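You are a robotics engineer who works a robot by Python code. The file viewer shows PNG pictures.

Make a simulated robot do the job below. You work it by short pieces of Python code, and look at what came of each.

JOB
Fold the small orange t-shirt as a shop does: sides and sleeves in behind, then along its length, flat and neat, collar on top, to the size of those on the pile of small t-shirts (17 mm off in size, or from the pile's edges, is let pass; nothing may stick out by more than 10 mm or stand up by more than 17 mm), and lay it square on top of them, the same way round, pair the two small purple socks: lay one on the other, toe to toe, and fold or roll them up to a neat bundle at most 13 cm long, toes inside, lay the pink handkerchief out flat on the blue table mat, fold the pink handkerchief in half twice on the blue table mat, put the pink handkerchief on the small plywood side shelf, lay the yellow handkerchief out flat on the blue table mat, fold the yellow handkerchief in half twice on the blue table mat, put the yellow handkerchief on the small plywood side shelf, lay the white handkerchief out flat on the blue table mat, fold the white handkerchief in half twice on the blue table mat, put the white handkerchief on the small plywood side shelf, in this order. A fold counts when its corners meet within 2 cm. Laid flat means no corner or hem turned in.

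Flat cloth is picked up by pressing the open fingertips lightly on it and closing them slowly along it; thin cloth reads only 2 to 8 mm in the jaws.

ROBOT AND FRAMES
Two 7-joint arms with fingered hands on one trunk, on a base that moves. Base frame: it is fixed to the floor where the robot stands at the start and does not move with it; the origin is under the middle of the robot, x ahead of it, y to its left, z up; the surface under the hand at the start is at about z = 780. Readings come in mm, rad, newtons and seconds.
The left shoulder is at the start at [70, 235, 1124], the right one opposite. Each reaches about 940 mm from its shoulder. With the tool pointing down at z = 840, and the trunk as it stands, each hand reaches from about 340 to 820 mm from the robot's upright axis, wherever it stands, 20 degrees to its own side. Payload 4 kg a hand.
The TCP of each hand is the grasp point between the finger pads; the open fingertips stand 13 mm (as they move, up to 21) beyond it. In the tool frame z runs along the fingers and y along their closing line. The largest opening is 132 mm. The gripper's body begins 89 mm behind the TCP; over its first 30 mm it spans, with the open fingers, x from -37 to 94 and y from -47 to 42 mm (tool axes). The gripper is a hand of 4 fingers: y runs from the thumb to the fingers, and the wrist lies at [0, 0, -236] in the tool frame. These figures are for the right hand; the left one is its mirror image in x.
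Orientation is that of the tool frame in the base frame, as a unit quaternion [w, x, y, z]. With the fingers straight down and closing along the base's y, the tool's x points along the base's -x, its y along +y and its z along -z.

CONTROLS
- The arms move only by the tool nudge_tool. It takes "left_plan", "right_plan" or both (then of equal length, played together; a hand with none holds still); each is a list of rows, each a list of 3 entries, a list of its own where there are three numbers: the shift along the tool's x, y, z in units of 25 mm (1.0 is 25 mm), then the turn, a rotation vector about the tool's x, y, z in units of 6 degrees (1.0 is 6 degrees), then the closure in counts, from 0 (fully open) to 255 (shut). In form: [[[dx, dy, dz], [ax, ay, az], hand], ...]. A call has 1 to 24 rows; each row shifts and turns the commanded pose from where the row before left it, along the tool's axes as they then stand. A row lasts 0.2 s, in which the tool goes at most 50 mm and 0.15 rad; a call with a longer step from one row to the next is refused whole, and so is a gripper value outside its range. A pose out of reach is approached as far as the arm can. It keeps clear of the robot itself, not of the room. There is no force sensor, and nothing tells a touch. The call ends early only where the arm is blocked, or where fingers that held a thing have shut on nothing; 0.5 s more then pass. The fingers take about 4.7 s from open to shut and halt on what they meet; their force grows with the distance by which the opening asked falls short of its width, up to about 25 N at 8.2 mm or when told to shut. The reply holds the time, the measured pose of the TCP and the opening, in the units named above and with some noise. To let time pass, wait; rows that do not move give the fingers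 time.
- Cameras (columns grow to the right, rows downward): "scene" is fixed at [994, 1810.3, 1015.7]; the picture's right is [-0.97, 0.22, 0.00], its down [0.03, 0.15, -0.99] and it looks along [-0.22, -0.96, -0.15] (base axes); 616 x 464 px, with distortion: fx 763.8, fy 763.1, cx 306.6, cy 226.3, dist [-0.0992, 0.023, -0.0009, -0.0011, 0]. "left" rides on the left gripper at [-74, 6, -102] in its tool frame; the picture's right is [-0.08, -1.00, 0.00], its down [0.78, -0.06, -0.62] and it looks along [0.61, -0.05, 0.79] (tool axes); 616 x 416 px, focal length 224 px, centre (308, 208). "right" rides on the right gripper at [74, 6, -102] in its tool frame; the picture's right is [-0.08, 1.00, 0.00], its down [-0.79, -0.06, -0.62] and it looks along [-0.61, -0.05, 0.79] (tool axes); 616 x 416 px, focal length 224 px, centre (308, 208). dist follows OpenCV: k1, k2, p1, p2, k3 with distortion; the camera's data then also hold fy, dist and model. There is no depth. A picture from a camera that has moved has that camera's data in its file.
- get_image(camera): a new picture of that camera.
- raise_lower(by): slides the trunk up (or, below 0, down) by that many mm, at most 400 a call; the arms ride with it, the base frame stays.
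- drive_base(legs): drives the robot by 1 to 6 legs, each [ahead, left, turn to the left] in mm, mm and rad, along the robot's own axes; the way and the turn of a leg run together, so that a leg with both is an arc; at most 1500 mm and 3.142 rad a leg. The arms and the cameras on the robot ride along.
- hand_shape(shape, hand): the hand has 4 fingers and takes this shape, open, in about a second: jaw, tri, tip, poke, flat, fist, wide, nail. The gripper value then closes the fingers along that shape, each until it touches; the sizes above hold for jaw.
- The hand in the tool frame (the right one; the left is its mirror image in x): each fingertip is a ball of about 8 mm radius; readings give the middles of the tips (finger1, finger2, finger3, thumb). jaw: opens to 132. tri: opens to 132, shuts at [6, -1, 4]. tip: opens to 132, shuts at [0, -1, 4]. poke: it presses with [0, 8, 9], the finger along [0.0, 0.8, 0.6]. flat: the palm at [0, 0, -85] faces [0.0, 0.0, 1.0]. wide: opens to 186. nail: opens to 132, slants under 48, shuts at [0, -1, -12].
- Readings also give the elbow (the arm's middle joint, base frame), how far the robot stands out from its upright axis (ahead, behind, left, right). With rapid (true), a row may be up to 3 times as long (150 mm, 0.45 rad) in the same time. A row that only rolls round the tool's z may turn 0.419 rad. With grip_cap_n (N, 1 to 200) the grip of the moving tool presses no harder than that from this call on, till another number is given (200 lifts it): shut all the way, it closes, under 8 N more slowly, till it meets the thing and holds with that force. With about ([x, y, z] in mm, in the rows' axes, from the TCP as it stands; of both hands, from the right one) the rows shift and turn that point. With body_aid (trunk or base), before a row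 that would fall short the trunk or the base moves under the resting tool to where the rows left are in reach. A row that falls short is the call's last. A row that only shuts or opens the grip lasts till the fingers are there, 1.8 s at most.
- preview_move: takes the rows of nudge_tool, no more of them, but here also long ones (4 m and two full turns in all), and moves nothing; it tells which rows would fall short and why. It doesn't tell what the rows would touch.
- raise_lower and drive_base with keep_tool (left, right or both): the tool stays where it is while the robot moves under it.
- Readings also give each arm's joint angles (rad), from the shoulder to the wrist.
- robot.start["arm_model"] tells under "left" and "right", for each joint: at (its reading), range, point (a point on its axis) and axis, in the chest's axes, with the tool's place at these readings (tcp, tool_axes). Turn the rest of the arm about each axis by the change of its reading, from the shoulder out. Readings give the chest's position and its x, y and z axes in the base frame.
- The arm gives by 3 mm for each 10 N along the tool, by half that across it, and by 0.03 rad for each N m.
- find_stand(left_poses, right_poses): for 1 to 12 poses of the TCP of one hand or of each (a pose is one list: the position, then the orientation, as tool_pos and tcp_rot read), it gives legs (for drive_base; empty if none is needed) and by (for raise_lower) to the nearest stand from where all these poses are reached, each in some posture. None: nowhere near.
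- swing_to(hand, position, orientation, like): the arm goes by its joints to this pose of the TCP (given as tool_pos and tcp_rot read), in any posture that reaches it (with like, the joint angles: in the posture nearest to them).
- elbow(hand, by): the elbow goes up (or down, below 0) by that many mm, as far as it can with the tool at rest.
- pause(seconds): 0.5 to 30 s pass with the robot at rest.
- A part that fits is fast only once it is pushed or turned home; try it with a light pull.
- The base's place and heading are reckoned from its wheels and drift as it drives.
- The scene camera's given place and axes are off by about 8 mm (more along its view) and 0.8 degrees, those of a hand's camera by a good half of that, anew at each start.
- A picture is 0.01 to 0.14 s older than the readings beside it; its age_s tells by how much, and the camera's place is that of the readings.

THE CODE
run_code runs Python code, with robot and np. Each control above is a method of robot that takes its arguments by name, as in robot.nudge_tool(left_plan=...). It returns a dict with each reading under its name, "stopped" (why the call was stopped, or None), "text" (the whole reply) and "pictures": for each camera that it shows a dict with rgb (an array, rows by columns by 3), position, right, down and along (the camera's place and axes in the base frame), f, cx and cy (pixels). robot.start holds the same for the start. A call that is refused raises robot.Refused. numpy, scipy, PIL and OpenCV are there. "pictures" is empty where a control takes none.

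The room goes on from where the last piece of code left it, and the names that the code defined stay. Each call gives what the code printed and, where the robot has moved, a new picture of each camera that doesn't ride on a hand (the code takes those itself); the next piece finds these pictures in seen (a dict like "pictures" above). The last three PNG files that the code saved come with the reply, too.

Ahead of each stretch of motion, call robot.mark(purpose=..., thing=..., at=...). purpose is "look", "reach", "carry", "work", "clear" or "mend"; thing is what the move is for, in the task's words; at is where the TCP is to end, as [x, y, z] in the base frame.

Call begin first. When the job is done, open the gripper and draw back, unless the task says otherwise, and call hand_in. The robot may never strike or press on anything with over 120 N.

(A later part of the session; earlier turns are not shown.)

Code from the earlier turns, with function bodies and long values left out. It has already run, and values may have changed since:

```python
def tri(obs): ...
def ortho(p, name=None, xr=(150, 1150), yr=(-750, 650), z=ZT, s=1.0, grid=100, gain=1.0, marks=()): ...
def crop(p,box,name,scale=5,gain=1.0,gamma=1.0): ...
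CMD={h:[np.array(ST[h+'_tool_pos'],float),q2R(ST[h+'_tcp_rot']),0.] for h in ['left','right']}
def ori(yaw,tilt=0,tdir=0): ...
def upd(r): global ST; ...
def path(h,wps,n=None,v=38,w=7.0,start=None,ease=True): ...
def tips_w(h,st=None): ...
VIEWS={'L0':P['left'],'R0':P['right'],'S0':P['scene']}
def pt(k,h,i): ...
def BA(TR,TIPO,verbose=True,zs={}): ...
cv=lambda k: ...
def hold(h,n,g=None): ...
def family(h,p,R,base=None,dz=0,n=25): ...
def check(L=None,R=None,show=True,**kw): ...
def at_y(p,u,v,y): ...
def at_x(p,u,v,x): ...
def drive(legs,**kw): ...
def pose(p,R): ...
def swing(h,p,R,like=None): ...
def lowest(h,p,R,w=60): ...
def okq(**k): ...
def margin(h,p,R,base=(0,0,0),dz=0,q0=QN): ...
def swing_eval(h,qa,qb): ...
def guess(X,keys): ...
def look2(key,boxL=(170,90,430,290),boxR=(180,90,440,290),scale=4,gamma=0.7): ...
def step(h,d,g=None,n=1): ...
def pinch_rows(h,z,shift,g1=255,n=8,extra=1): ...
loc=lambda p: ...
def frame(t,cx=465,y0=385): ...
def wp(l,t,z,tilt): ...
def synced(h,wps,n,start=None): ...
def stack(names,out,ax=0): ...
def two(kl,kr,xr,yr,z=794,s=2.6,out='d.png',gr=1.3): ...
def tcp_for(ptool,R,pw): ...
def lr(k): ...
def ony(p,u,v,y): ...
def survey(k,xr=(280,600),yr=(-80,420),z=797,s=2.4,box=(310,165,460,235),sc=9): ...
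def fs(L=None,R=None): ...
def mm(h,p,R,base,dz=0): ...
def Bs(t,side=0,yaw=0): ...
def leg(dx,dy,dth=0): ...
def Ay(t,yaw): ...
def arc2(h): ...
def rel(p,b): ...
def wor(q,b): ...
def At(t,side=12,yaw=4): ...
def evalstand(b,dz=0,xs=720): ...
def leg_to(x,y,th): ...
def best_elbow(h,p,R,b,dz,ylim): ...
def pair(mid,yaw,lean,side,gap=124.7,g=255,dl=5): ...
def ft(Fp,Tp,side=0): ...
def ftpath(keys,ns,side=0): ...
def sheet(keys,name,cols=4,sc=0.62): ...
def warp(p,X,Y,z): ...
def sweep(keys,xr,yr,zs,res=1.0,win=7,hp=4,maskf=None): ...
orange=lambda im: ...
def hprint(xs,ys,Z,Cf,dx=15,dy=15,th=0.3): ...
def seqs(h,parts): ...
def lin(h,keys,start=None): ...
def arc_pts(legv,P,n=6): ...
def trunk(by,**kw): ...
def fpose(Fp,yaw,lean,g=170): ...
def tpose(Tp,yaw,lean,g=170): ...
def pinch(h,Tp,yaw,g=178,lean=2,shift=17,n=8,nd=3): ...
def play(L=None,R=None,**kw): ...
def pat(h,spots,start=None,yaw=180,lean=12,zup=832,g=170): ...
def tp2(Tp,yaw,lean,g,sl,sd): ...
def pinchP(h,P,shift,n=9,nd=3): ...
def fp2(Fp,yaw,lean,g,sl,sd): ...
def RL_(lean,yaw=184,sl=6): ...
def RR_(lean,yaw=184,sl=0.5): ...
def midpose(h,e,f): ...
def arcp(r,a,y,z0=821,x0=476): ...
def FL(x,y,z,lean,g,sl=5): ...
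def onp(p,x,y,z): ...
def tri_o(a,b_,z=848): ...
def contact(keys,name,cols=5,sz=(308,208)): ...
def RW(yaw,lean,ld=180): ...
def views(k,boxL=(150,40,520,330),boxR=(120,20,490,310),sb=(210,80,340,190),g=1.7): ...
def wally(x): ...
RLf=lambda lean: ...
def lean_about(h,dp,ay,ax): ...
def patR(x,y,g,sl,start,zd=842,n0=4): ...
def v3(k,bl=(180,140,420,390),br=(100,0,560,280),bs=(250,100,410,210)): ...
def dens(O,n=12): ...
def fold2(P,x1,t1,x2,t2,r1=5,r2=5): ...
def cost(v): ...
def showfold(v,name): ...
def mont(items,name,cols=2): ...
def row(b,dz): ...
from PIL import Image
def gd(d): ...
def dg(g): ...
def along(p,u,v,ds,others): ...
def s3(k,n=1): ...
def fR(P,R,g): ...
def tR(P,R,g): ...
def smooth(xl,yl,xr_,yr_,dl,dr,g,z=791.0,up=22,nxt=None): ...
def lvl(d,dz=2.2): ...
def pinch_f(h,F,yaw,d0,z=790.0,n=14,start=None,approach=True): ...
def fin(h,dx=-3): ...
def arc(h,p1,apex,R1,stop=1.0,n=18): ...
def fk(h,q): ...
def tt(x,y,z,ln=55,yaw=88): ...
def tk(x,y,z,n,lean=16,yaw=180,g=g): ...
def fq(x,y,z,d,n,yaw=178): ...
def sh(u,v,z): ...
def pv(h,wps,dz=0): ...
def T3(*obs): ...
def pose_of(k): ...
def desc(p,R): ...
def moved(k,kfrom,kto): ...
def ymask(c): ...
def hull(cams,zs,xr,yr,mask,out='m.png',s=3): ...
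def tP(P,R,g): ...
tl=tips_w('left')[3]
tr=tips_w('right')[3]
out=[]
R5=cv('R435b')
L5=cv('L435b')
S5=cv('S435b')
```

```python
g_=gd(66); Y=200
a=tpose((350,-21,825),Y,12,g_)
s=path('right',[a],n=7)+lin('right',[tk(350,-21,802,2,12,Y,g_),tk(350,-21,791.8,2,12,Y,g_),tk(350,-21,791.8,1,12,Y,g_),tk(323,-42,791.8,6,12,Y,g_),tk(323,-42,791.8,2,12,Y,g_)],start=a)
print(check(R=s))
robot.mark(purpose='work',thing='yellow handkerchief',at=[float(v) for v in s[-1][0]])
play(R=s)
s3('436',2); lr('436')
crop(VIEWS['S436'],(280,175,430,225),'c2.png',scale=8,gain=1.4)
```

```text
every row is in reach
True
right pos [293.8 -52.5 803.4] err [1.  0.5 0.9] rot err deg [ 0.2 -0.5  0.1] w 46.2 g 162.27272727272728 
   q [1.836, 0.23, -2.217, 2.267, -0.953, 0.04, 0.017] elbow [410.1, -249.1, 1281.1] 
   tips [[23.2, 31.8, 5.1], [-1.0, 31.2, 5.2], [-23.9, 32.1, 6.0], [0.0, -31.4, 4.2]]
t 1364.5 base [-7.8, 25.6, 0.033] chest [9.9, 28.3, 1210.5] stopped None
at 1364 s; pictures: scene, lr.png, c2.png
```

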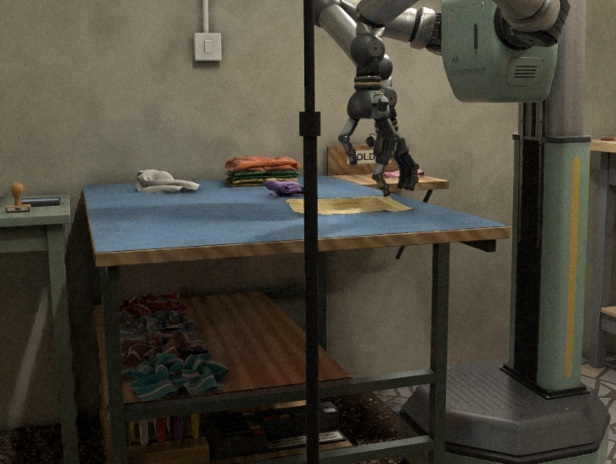

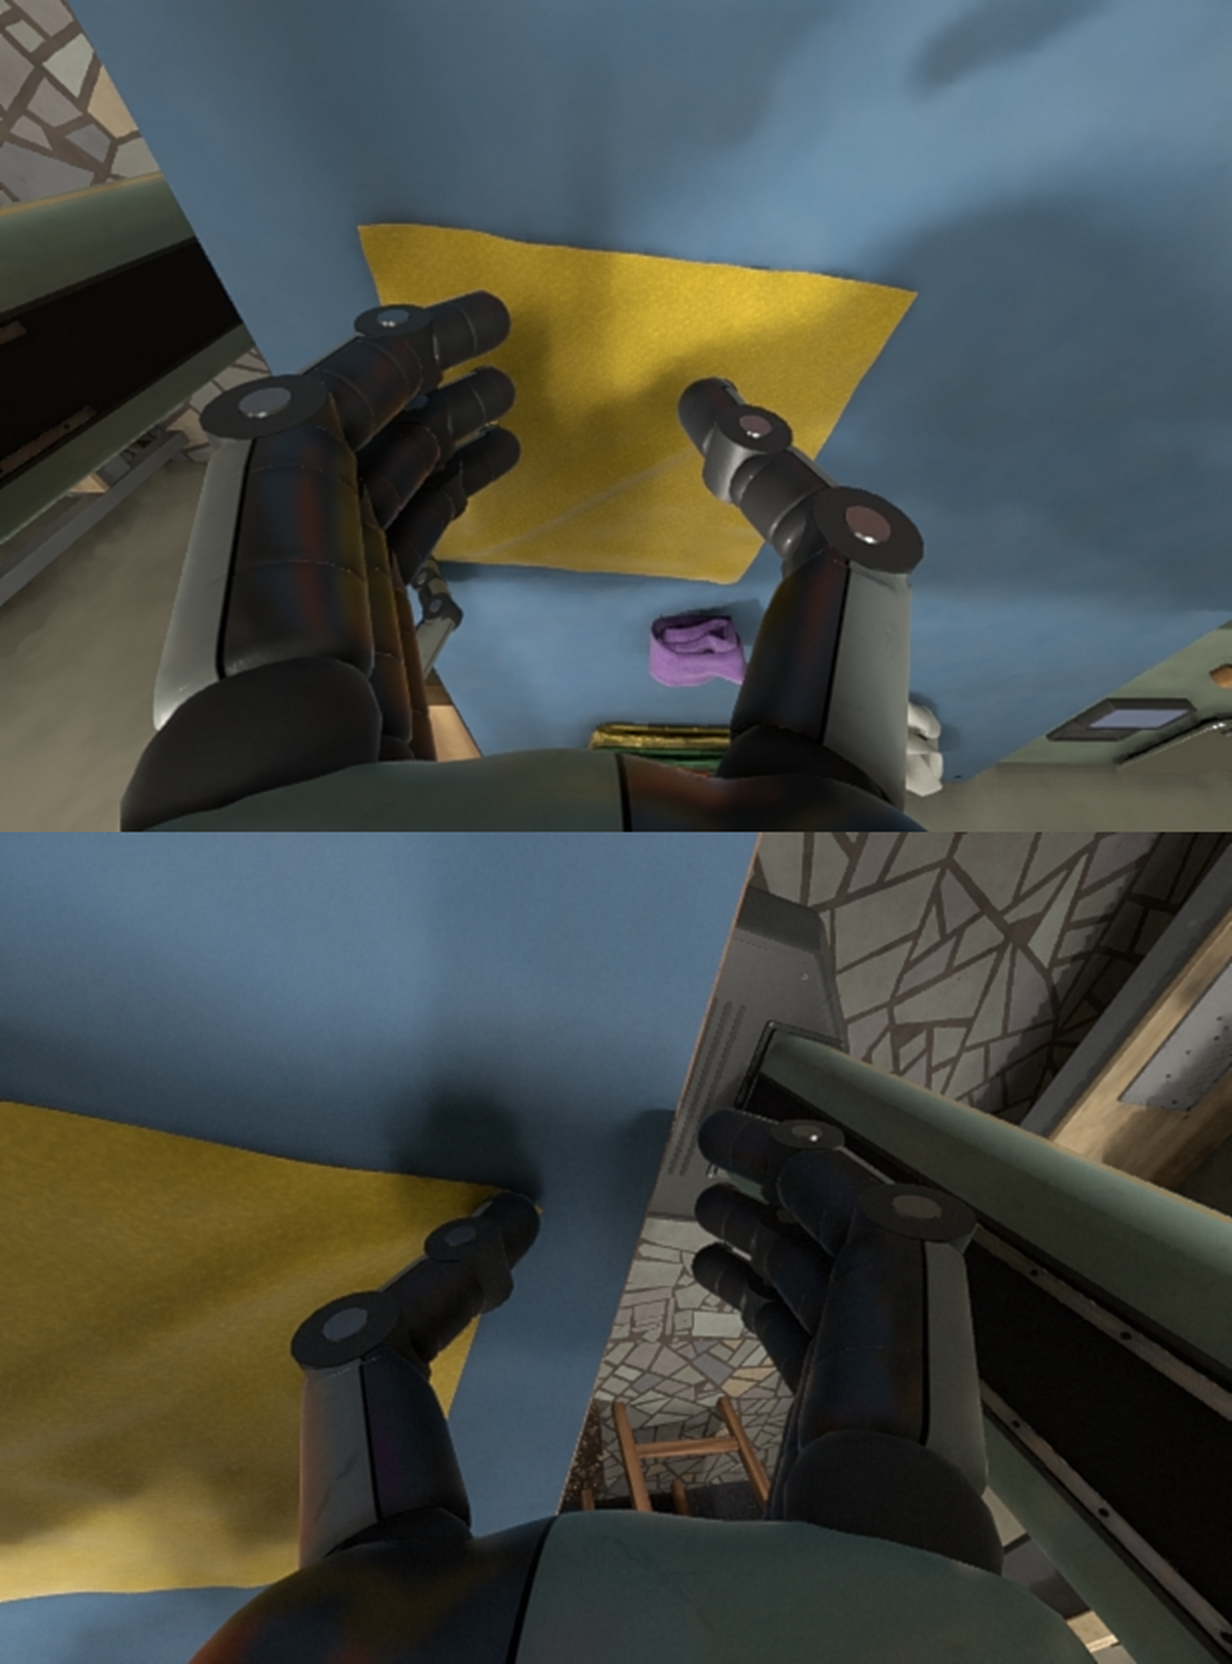

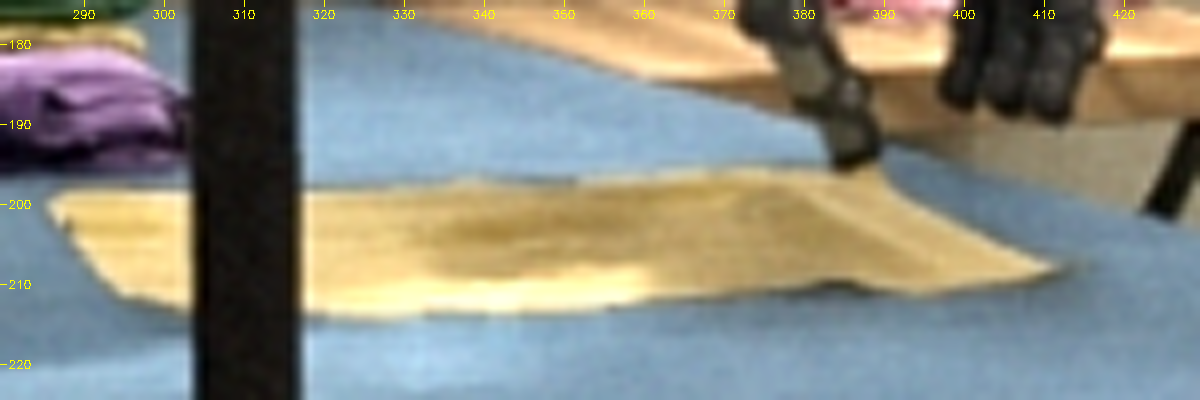

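```python
a=tpose((323,-42,812),Y,12,g_)
s=lin('right',[a+(2,)])+path('right',[((360,-50,870),ori(188,4,188),g_),((425,-45,915),ori(175),g_)],n=8,start=a)
robot.mark(purpose='clear',thing='yellow handkerchief',at=[425,-45,915])
play(R=s,L=[CMD['left']]*2+path('left',[((470,200,915),ori(175),g_)],n=8))
def dd(k,xr,yr,z=786,s=2,out='d.png',gl=1.0,gr=1.0,marks=()):
    ortho(cv('L'+k),'_a.png',z=z,xr=xr,yr=yr,s=s,grid=50,gain=gl,marks=marks); ortho(cv('R'+k),'_b.png',z=z,xr=xr,yr=yr,s=s,grid=50,gain=gr,marks=marks)
    im=np.hstack([np.array(Image.open('_a.png')),np.array(Image.open('_b.png'))]); import os; os.remove('_a.png'); os.remove('_b.png'); Image.fromarray(im).save(out)
s3('437',3); dd('437',(280,660),(-100,260),z=785); lr('437'); crop(VIEWS['S437'],(280,175,430,225),'c2.png',scale=8,gain=1.4)
```

```text
left pos [469.9 200.7 913.1] err [-0.1  0.7 -1.9] rot err deg [-0.1  0.1 -0.1] w 46.9 g 162.27272727272728 
   q [2.012, 0.578, -2.07, 2.028, -1.187, 0.209, -0.291] elbow [333.2, 441.0, 1326.0] 
   tips [[-22.7, 31.9, 5.3], [0.2, 32.1, 5.5], [22.3, 32.0, 5.3], [-0.1, -33.1, 2.9]]
right pos [425.2 -45.4 914.5] err [ 0.2 -0.4 -0.5] rot err deg [0.  0.2 0.1] w 47.2 g 162.27272727272728 
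   q [2.096, 0.377, -2.103, 2.155, -1.042, 0.223, 0.262] elbow [371.1, -298.0, 1361.9] 
   tips [[23.2, 31.8, 5.1], [-1.0, 31.2, 5.2], [-23.9, 32.1, 6.0], [0.3, -33.3, 3.8]]
t 1367.4 base [-7.8, 25.6, 0.033] chest [10.1, 27.7, 1210.0] stopped None
at 1367 s; pictures: scene, d.png, lr.png, c2.png
```

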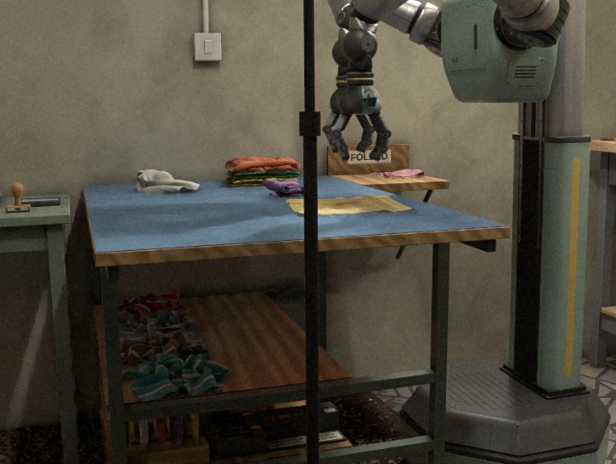

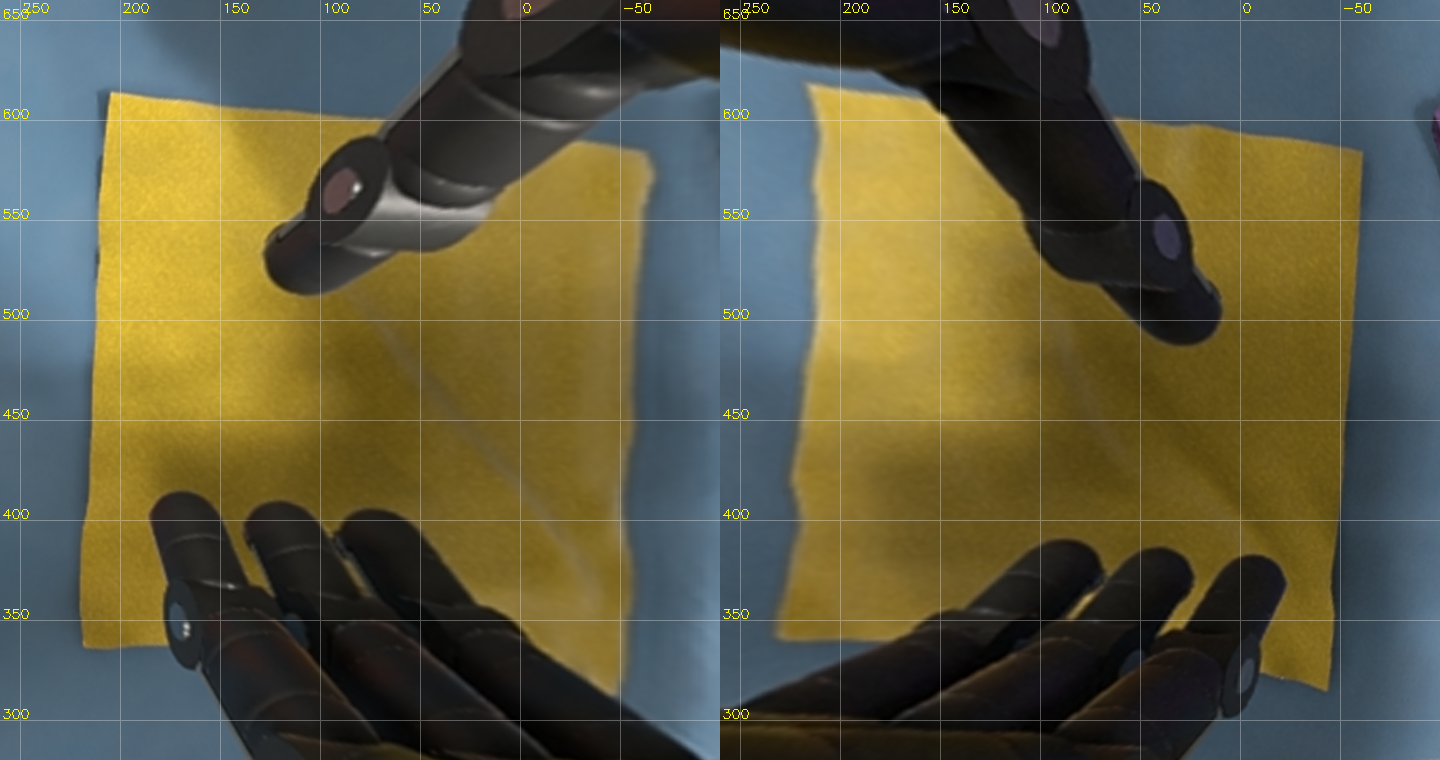

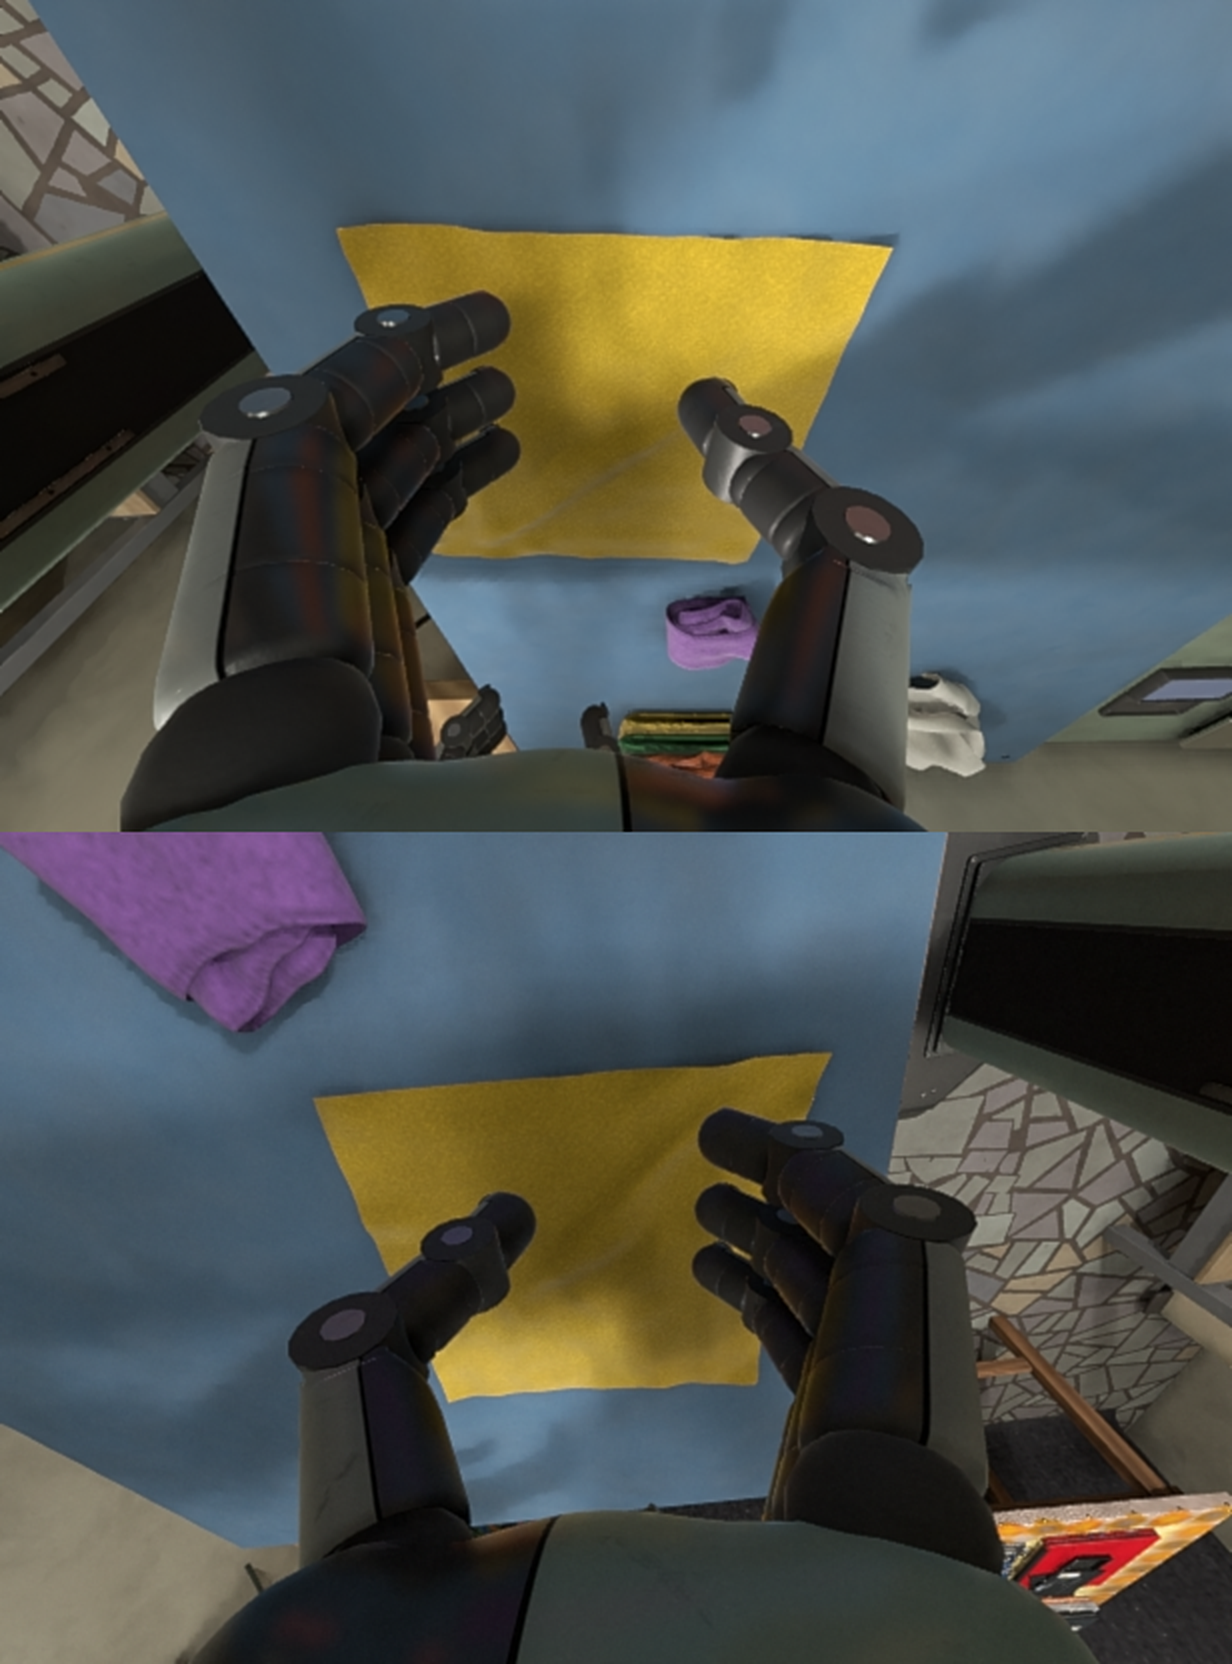

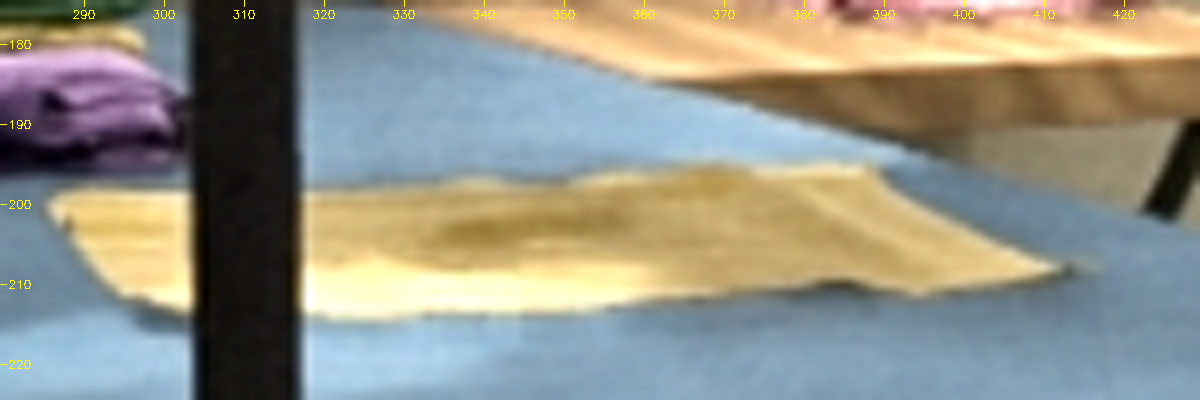

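```python
upd(robot.pause(seconds=1.0))
def pinch_s(h,C,yaw,d0,z,n=11,start=None):
    """both sides close on the point C"""
    def key(d,zz):
        e=np.array([np.cos(np.radians(yaw)),np.sin(np.radians(yaw)),0])
        return fpose(np.array([C[0],C[1],zz])+e*d/2,yaw,lvl(d,1.8),min(255,gd(d)))
    a=key(d0,z+22); s=path(h,[a],n=7,start=start)
    keys=[key(d0,z+7)+(2,),key(d0,z)+(2,),key(d0,z)+(1,)]+[key(d0+(18-d0)*i/n,z)+(1,) for i in range(1,n+1)]
    keys.append(keys[-1][:3]+(3,))
    return s+lin(h,keys,start=a)
sL=pinch_s('left',(472.3,186),174.5,62,789.8); sR=pinch_s('right',(452,-26.6),174.5,62,790.3)
robot.mark(purpose='reach',thing='yellow handkerchief',at=[472,186,795])
play(L=sL,R=sR,grip_cap_n=10)
s3('438',3); dd('438',(280,660),(-100,260),z=785); lr('438'); crop(VIEWS['S438'],(280,175,430,225),'c2.png',scale=8,gain=1.4)
```

```text
left pos [473.2 185.7 795.6] err [ 1.3 -0.3  1.4] rot err deg [ 0.1 -0.1 -0. ] w 7.7 g 255.0 
   q [1.765, 0.45, -2.161, 1.827, -1.063, 0.098, -0.365] elbow [372.1, 404.0, 1255.0] 
   tips [[-23.2, 6.6, 2.3], [0.3, 10.8, 3.9], [23.2, 5.6, 2.9], [-0.3, -8.3, 1.2]]
right pos [450.6 -26.7 796. ] err [-1.  -0.1  1.3] rot err deg [-0.  -0.1  0.1] w 3.8 g 255.0 
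   q [1.822, 0.251, -2.224, 1.871, -0.937, 0.127, 0.117] elbow [409.9, -257.0, 1277.1] 
   tips [[23.0, 6.3, 4.7], [0.3, 11.3, 4.7], [-22.5, 5.2, 4.2], [0.1, -6.8, 0.6]]
t 1375.5 base [-7.8, 25.6, 0.033] chest [9.4, 27.5, 1211.0] stopped None
at 1376 s; pictures: scene, d.png, lr.png, c2.png
```

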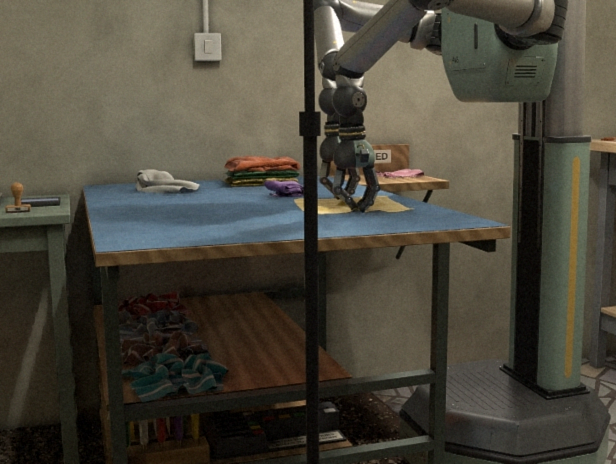

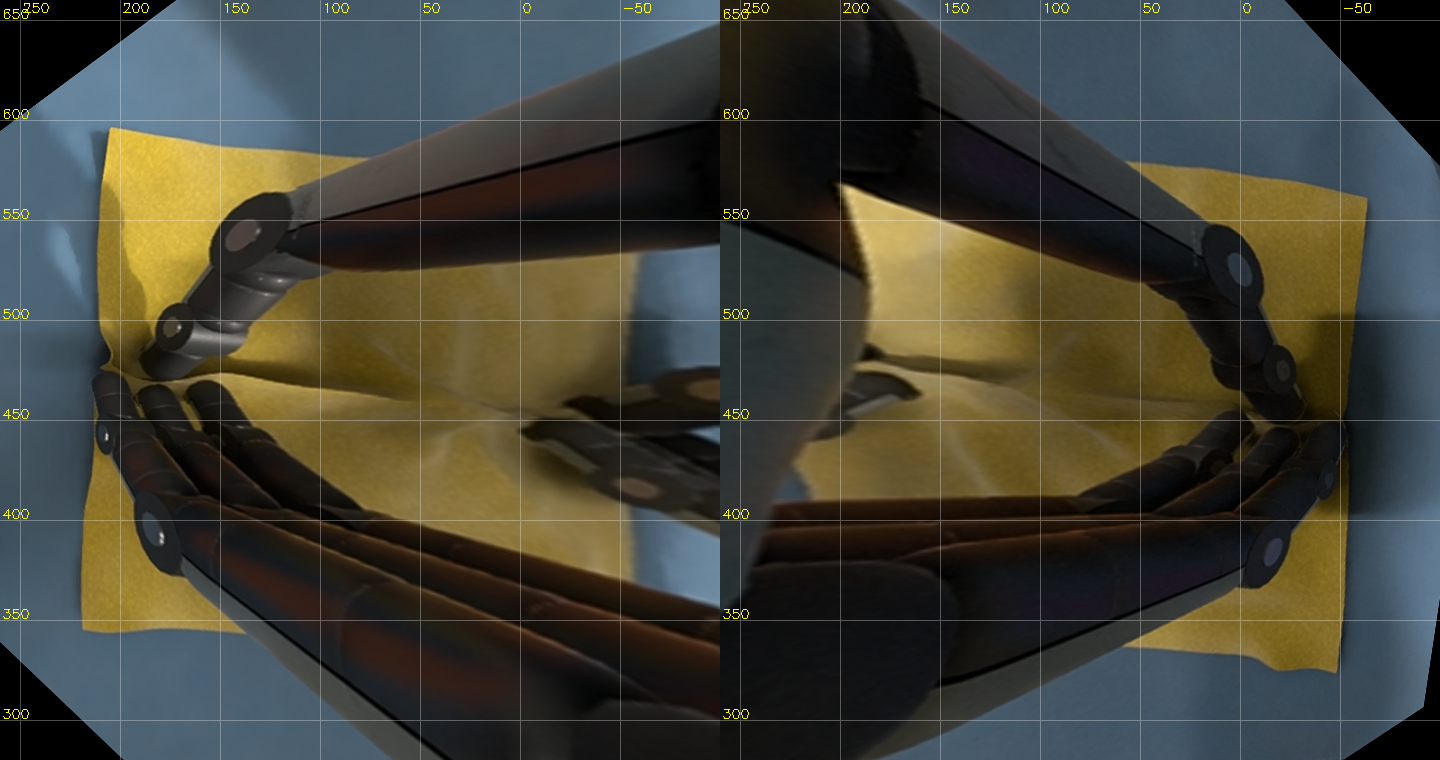

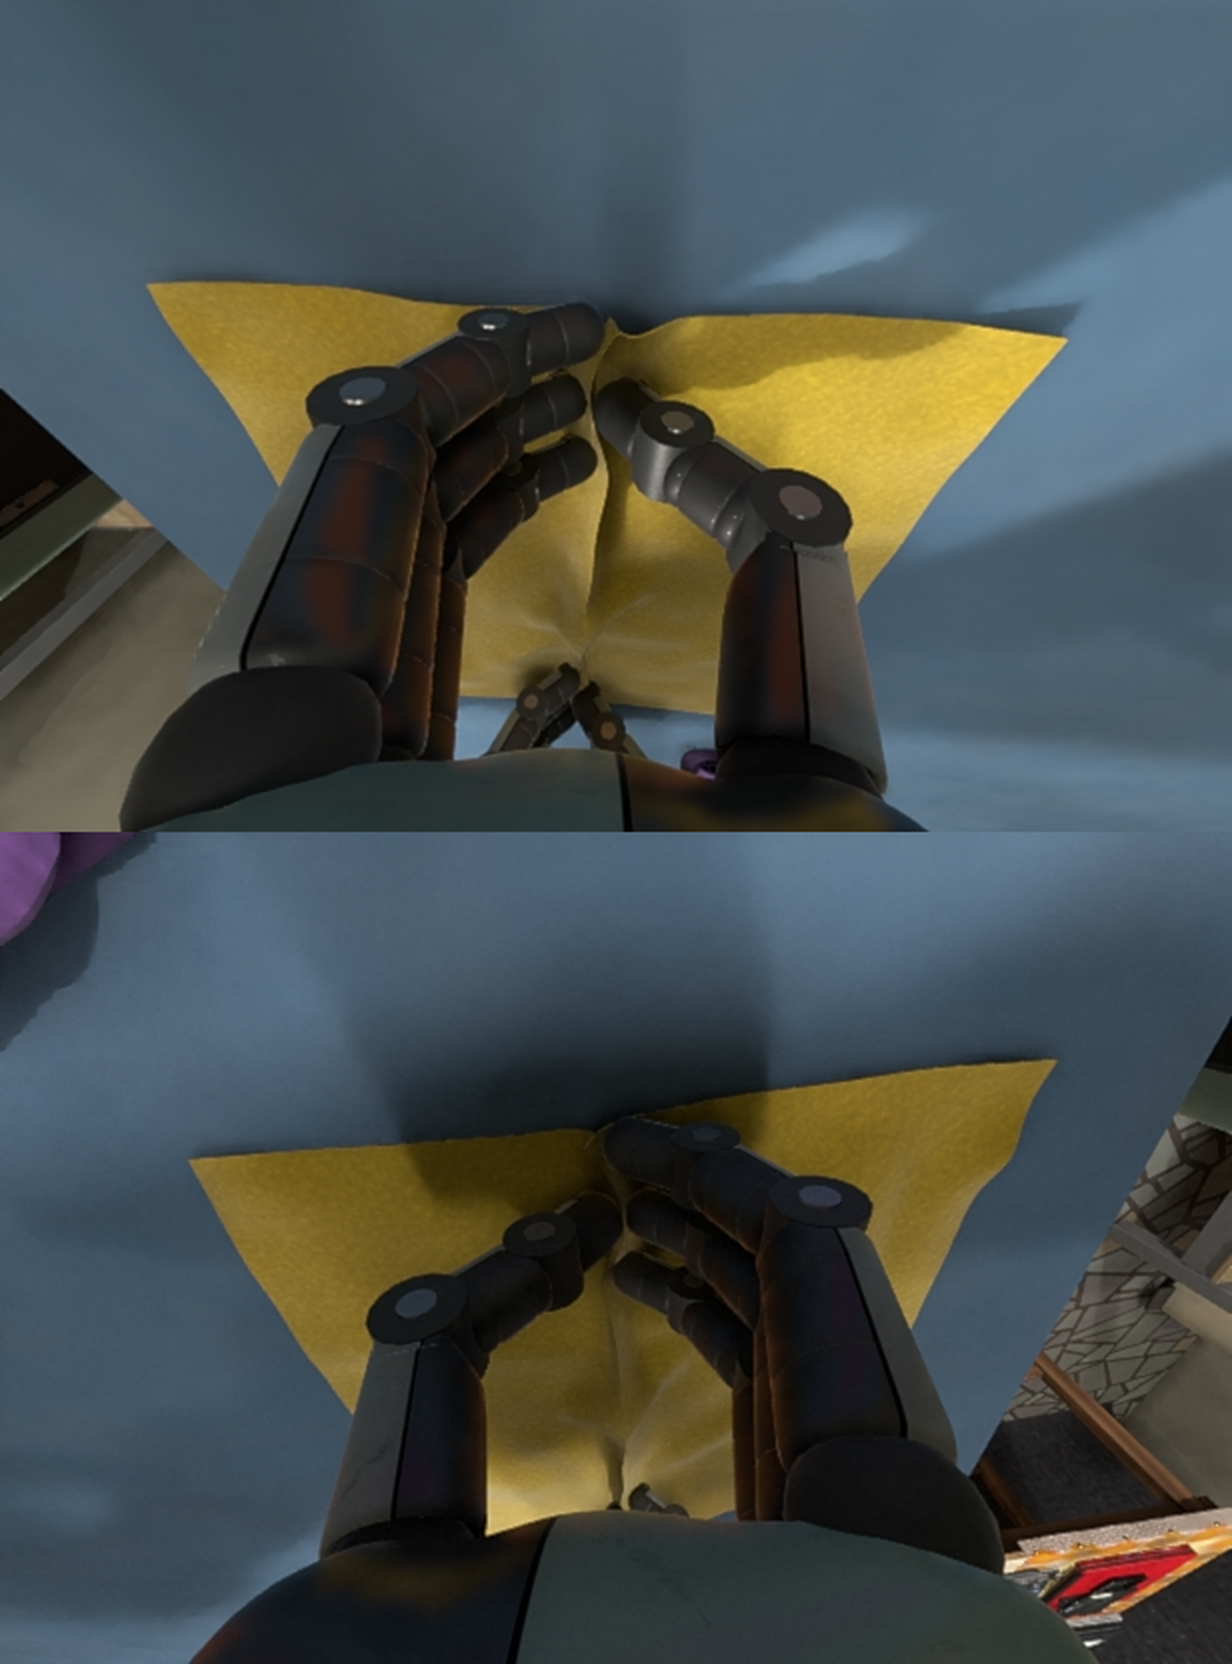

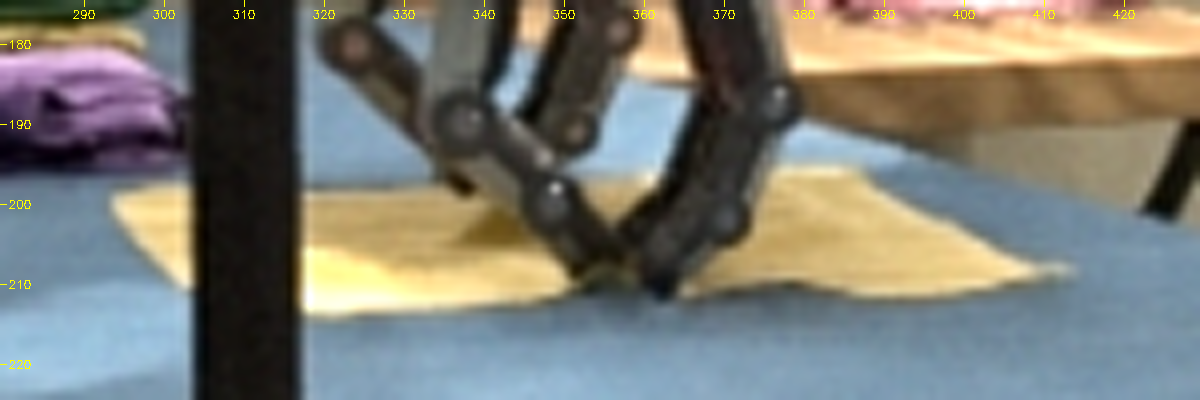

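```python
pl,Rl,_=CMD['left']; pr_,Rr,_=CMD['right']; sep=np.linalg.norm((pl-pr_)[:2]); print(sep)
def pair(cx,cy,z,ang,sep,tl=0,td=0):
    e=np.array([np.cos(np.radians(ang)),np.sin(np.radians(ang)),0]); c=np.array([cx,cy,z]); R=ori(ang+90,tl,td)
    return (c+e*sep/2,R,255),(c-e*sep/2,R,255)
def pairpath(wps,n):
    sl=path('left',[w[0] for w in wps],n=n,w=1e3); sr=path('right',[w[1] for w in wps],n=n,w=1e3); return sl,sr
wps=[pair(462,79.7,825,84.5,sep),pair(475,76,885,86,sep),pair(510,68,940,89,sep)]
sL,sR=pairpath(wps,11)
print([round(float(np.linalg.norm(a[0]-b[0])),1) for a,b in zip(sL,sR)])
robot.mark(purpose='work',thing='yellow handkerchief',at=[385,172,800])
play(L=sL,R=sR)
s3('439',1); lr('439'); crop(VIEWS['S439'],(280,125,430,225),'c2.png',scale=8,gain=1.4)
```

```text
213.5669684197442
[213.6, 213.6, 213.6, 213.7, 213.8, 213.8, 213.8, 213.7, 213.7, 213.6, 213.6]
left pos [512.  174.5 938.7] err [ 0.1 -0.3 -1.3] rot err deg [-0.2  0.  -0.1] w 1.4 g 255 
   q [2.014, 0.473, -2.028, 1.854, -1.222, 0.297, -0.283] elbow [347.0, 408.0, 1336.0] 
   tips [[-23.4, 3.2, 2.3], [-0.2, 11.1, 6.4], [22.5, 4.1, 3.9], [0.3, -6.7, 1.5]]
right pos [508.3 -39.  939.8] err [ 0.2 -0.2 -0.2] rot err deg [ 0.2 -0.  -0.2] w 0.7 g 255 
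   q [2.115, 0.319, -2.145, 1.868, -1.051, 0.37, -0.016] elbow [372.1, -279.8, 1371.1] 
   tips [[23.1, 2.9, 3.2], [0.5, 10.6, 5.9], [-23.0, 3.2, 2.7], [0.6, -5.2, 1.5]]
t 1378.2 base [-7.8, 25.6, 0.033] chest [10.5, 27.8, 1211.5] stopped None
at 1379 s; pictures: scene, lr.png, c2.png
```

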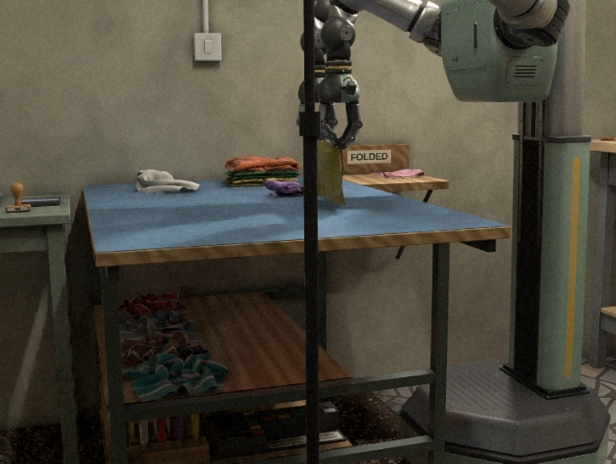

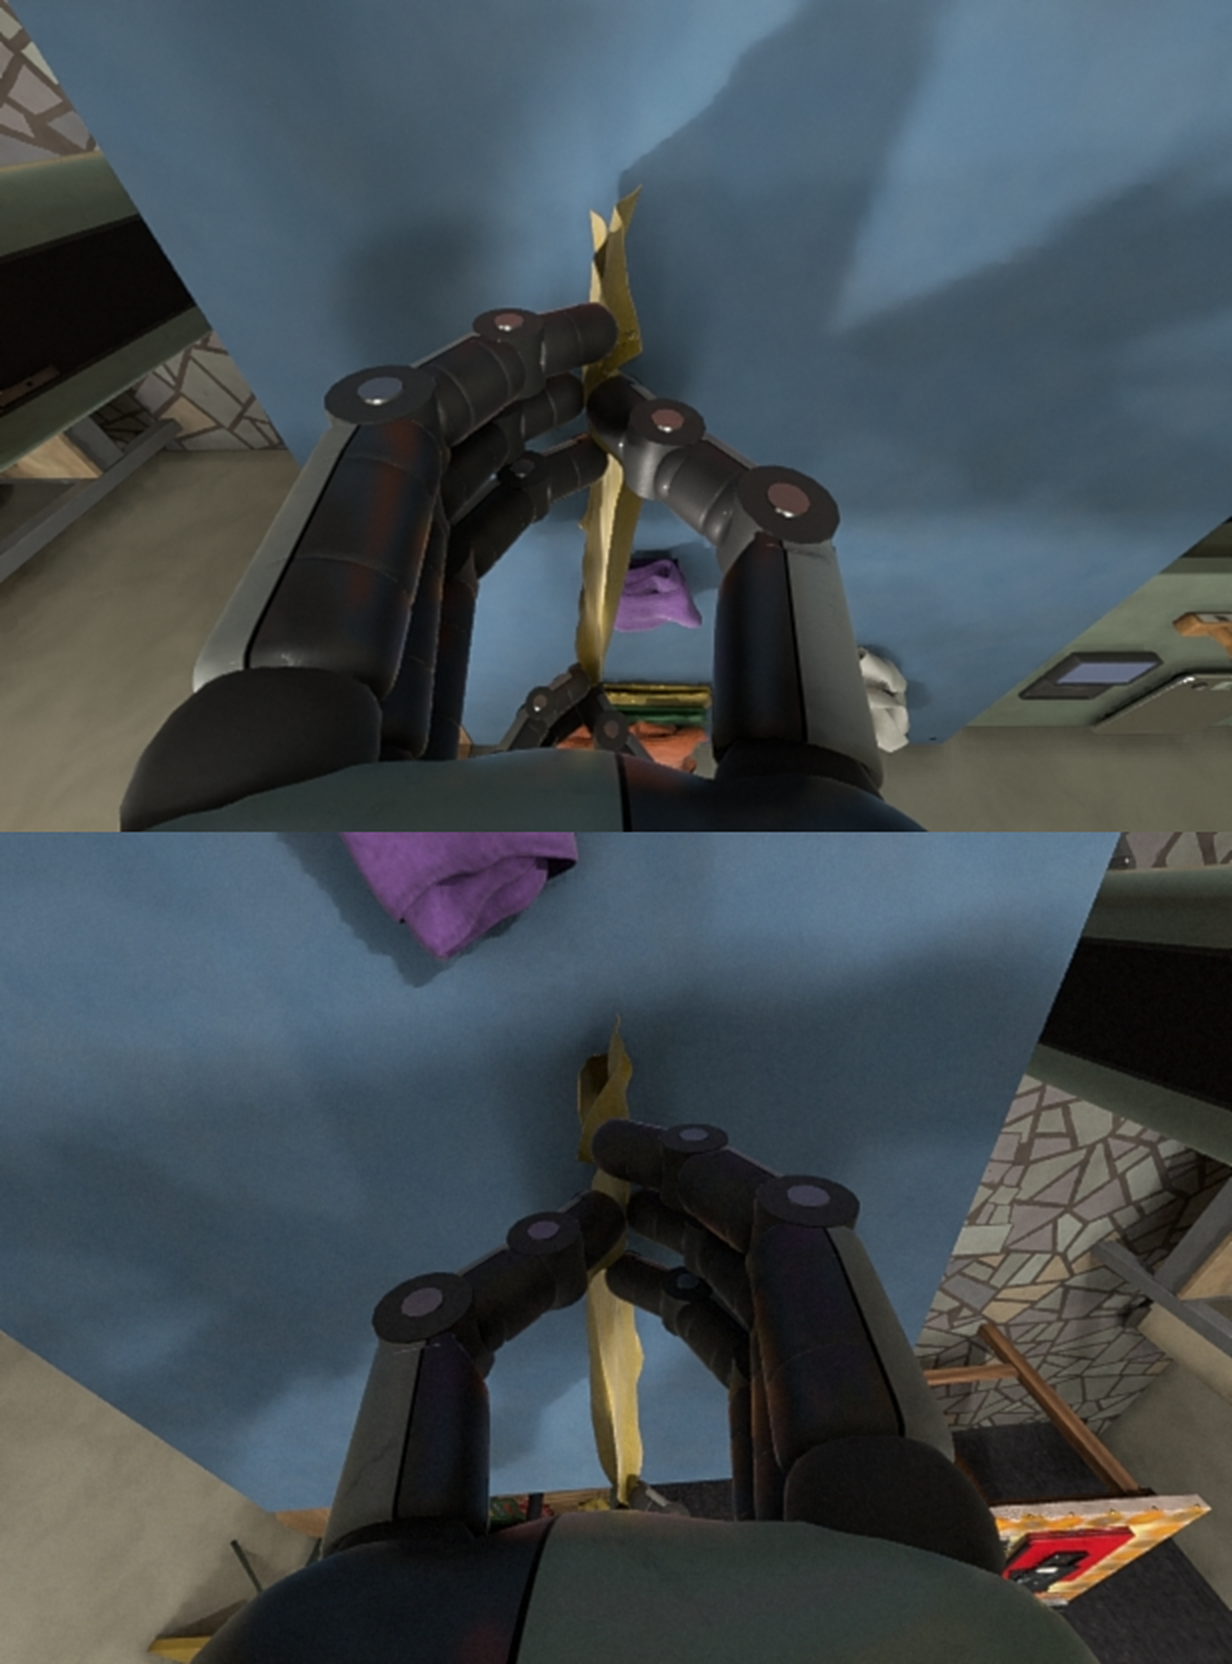

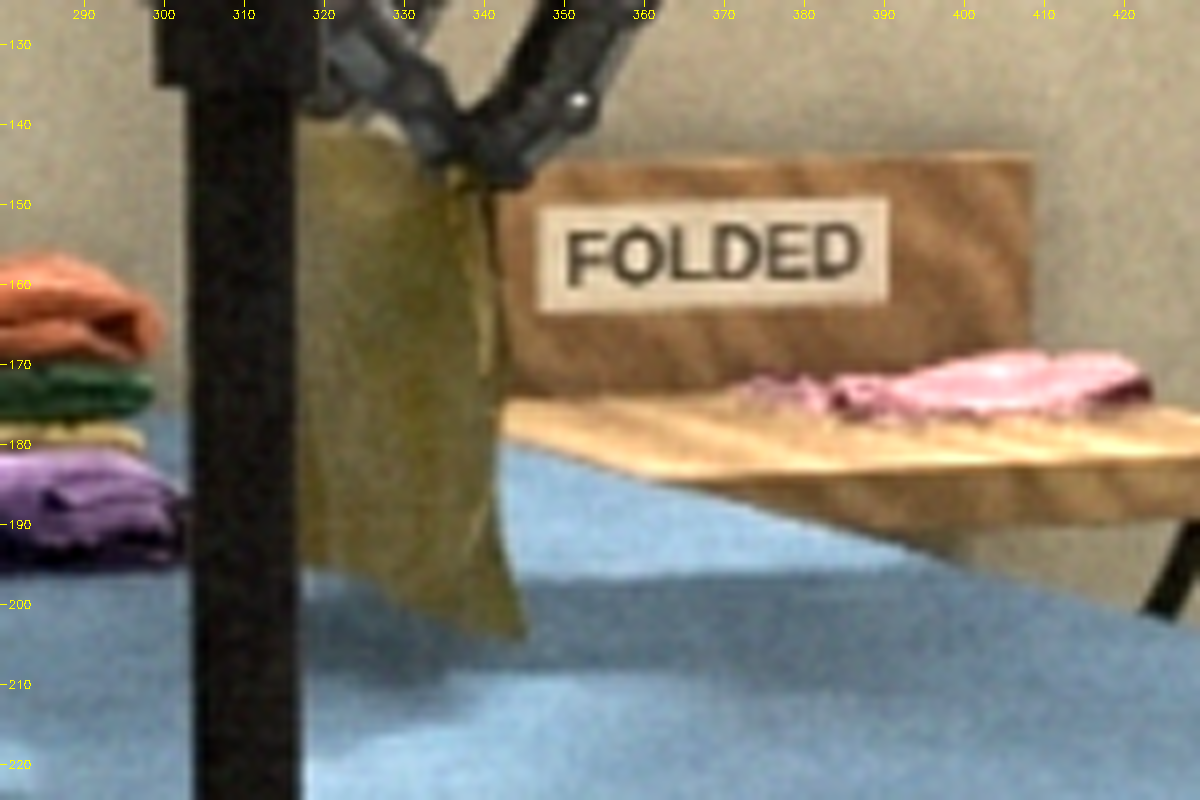

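```python
wps=[pair(480,68,916,90,sep),pair(440,68,868,90,sep),pair(400,68,824,90,sep),pair(378,68,803,90,sep)]
sL,sR=pairpath(wps,12)
play(L=sL,R=sR)
s3('440',2); dd('440',(330,560),(-100,240),z=786,s=2.2); lr('440'); crop(VIEWS['S440'],(280,175,430,225),'c2.png',scale=8,gain=1.4)
```

```text
left pos [378.2 175.  802.2] err [ 0.2  0.2 -0.8] rot err deg [-0.1 -0.1  0.2] w 1.0 g 255 
   q [1.773, 0.508, -2.149, 2.211, -1.077, -0.147, 0.014] elbow [363.9, 420.9, 1256.0] 
   tips [[-23.4, 3.2, 2.3], [-0.2, 11.1, 6.4], [23.0, 3.3, 3.3], [0.3, -6.7, 1.5]]
right pos [377.7 -39.  802.6] err [-0.3 -0.2 -0.4] rot err deg [-0.  -0.   0.1] w 0.3 g 255 
   q [1.852, 0.274, -2.218, 2.173, -0.953, -0.087, 0.246] elbow [407.1, -264.9, 1286.0] 
   tips [[23.1, 2.9, 3.2], [0.5, 10.6, 5.9], [-23.0, 3.2, 2.7], [0.6, -5.2, 1.5]]
t 1382.2 base [-7.7, 25.6, 0.033] chest [9.5, 28.2, 1210.3] stopped None
at 1382 s; pictures: scene, d.png, lr.png, c2.png
```

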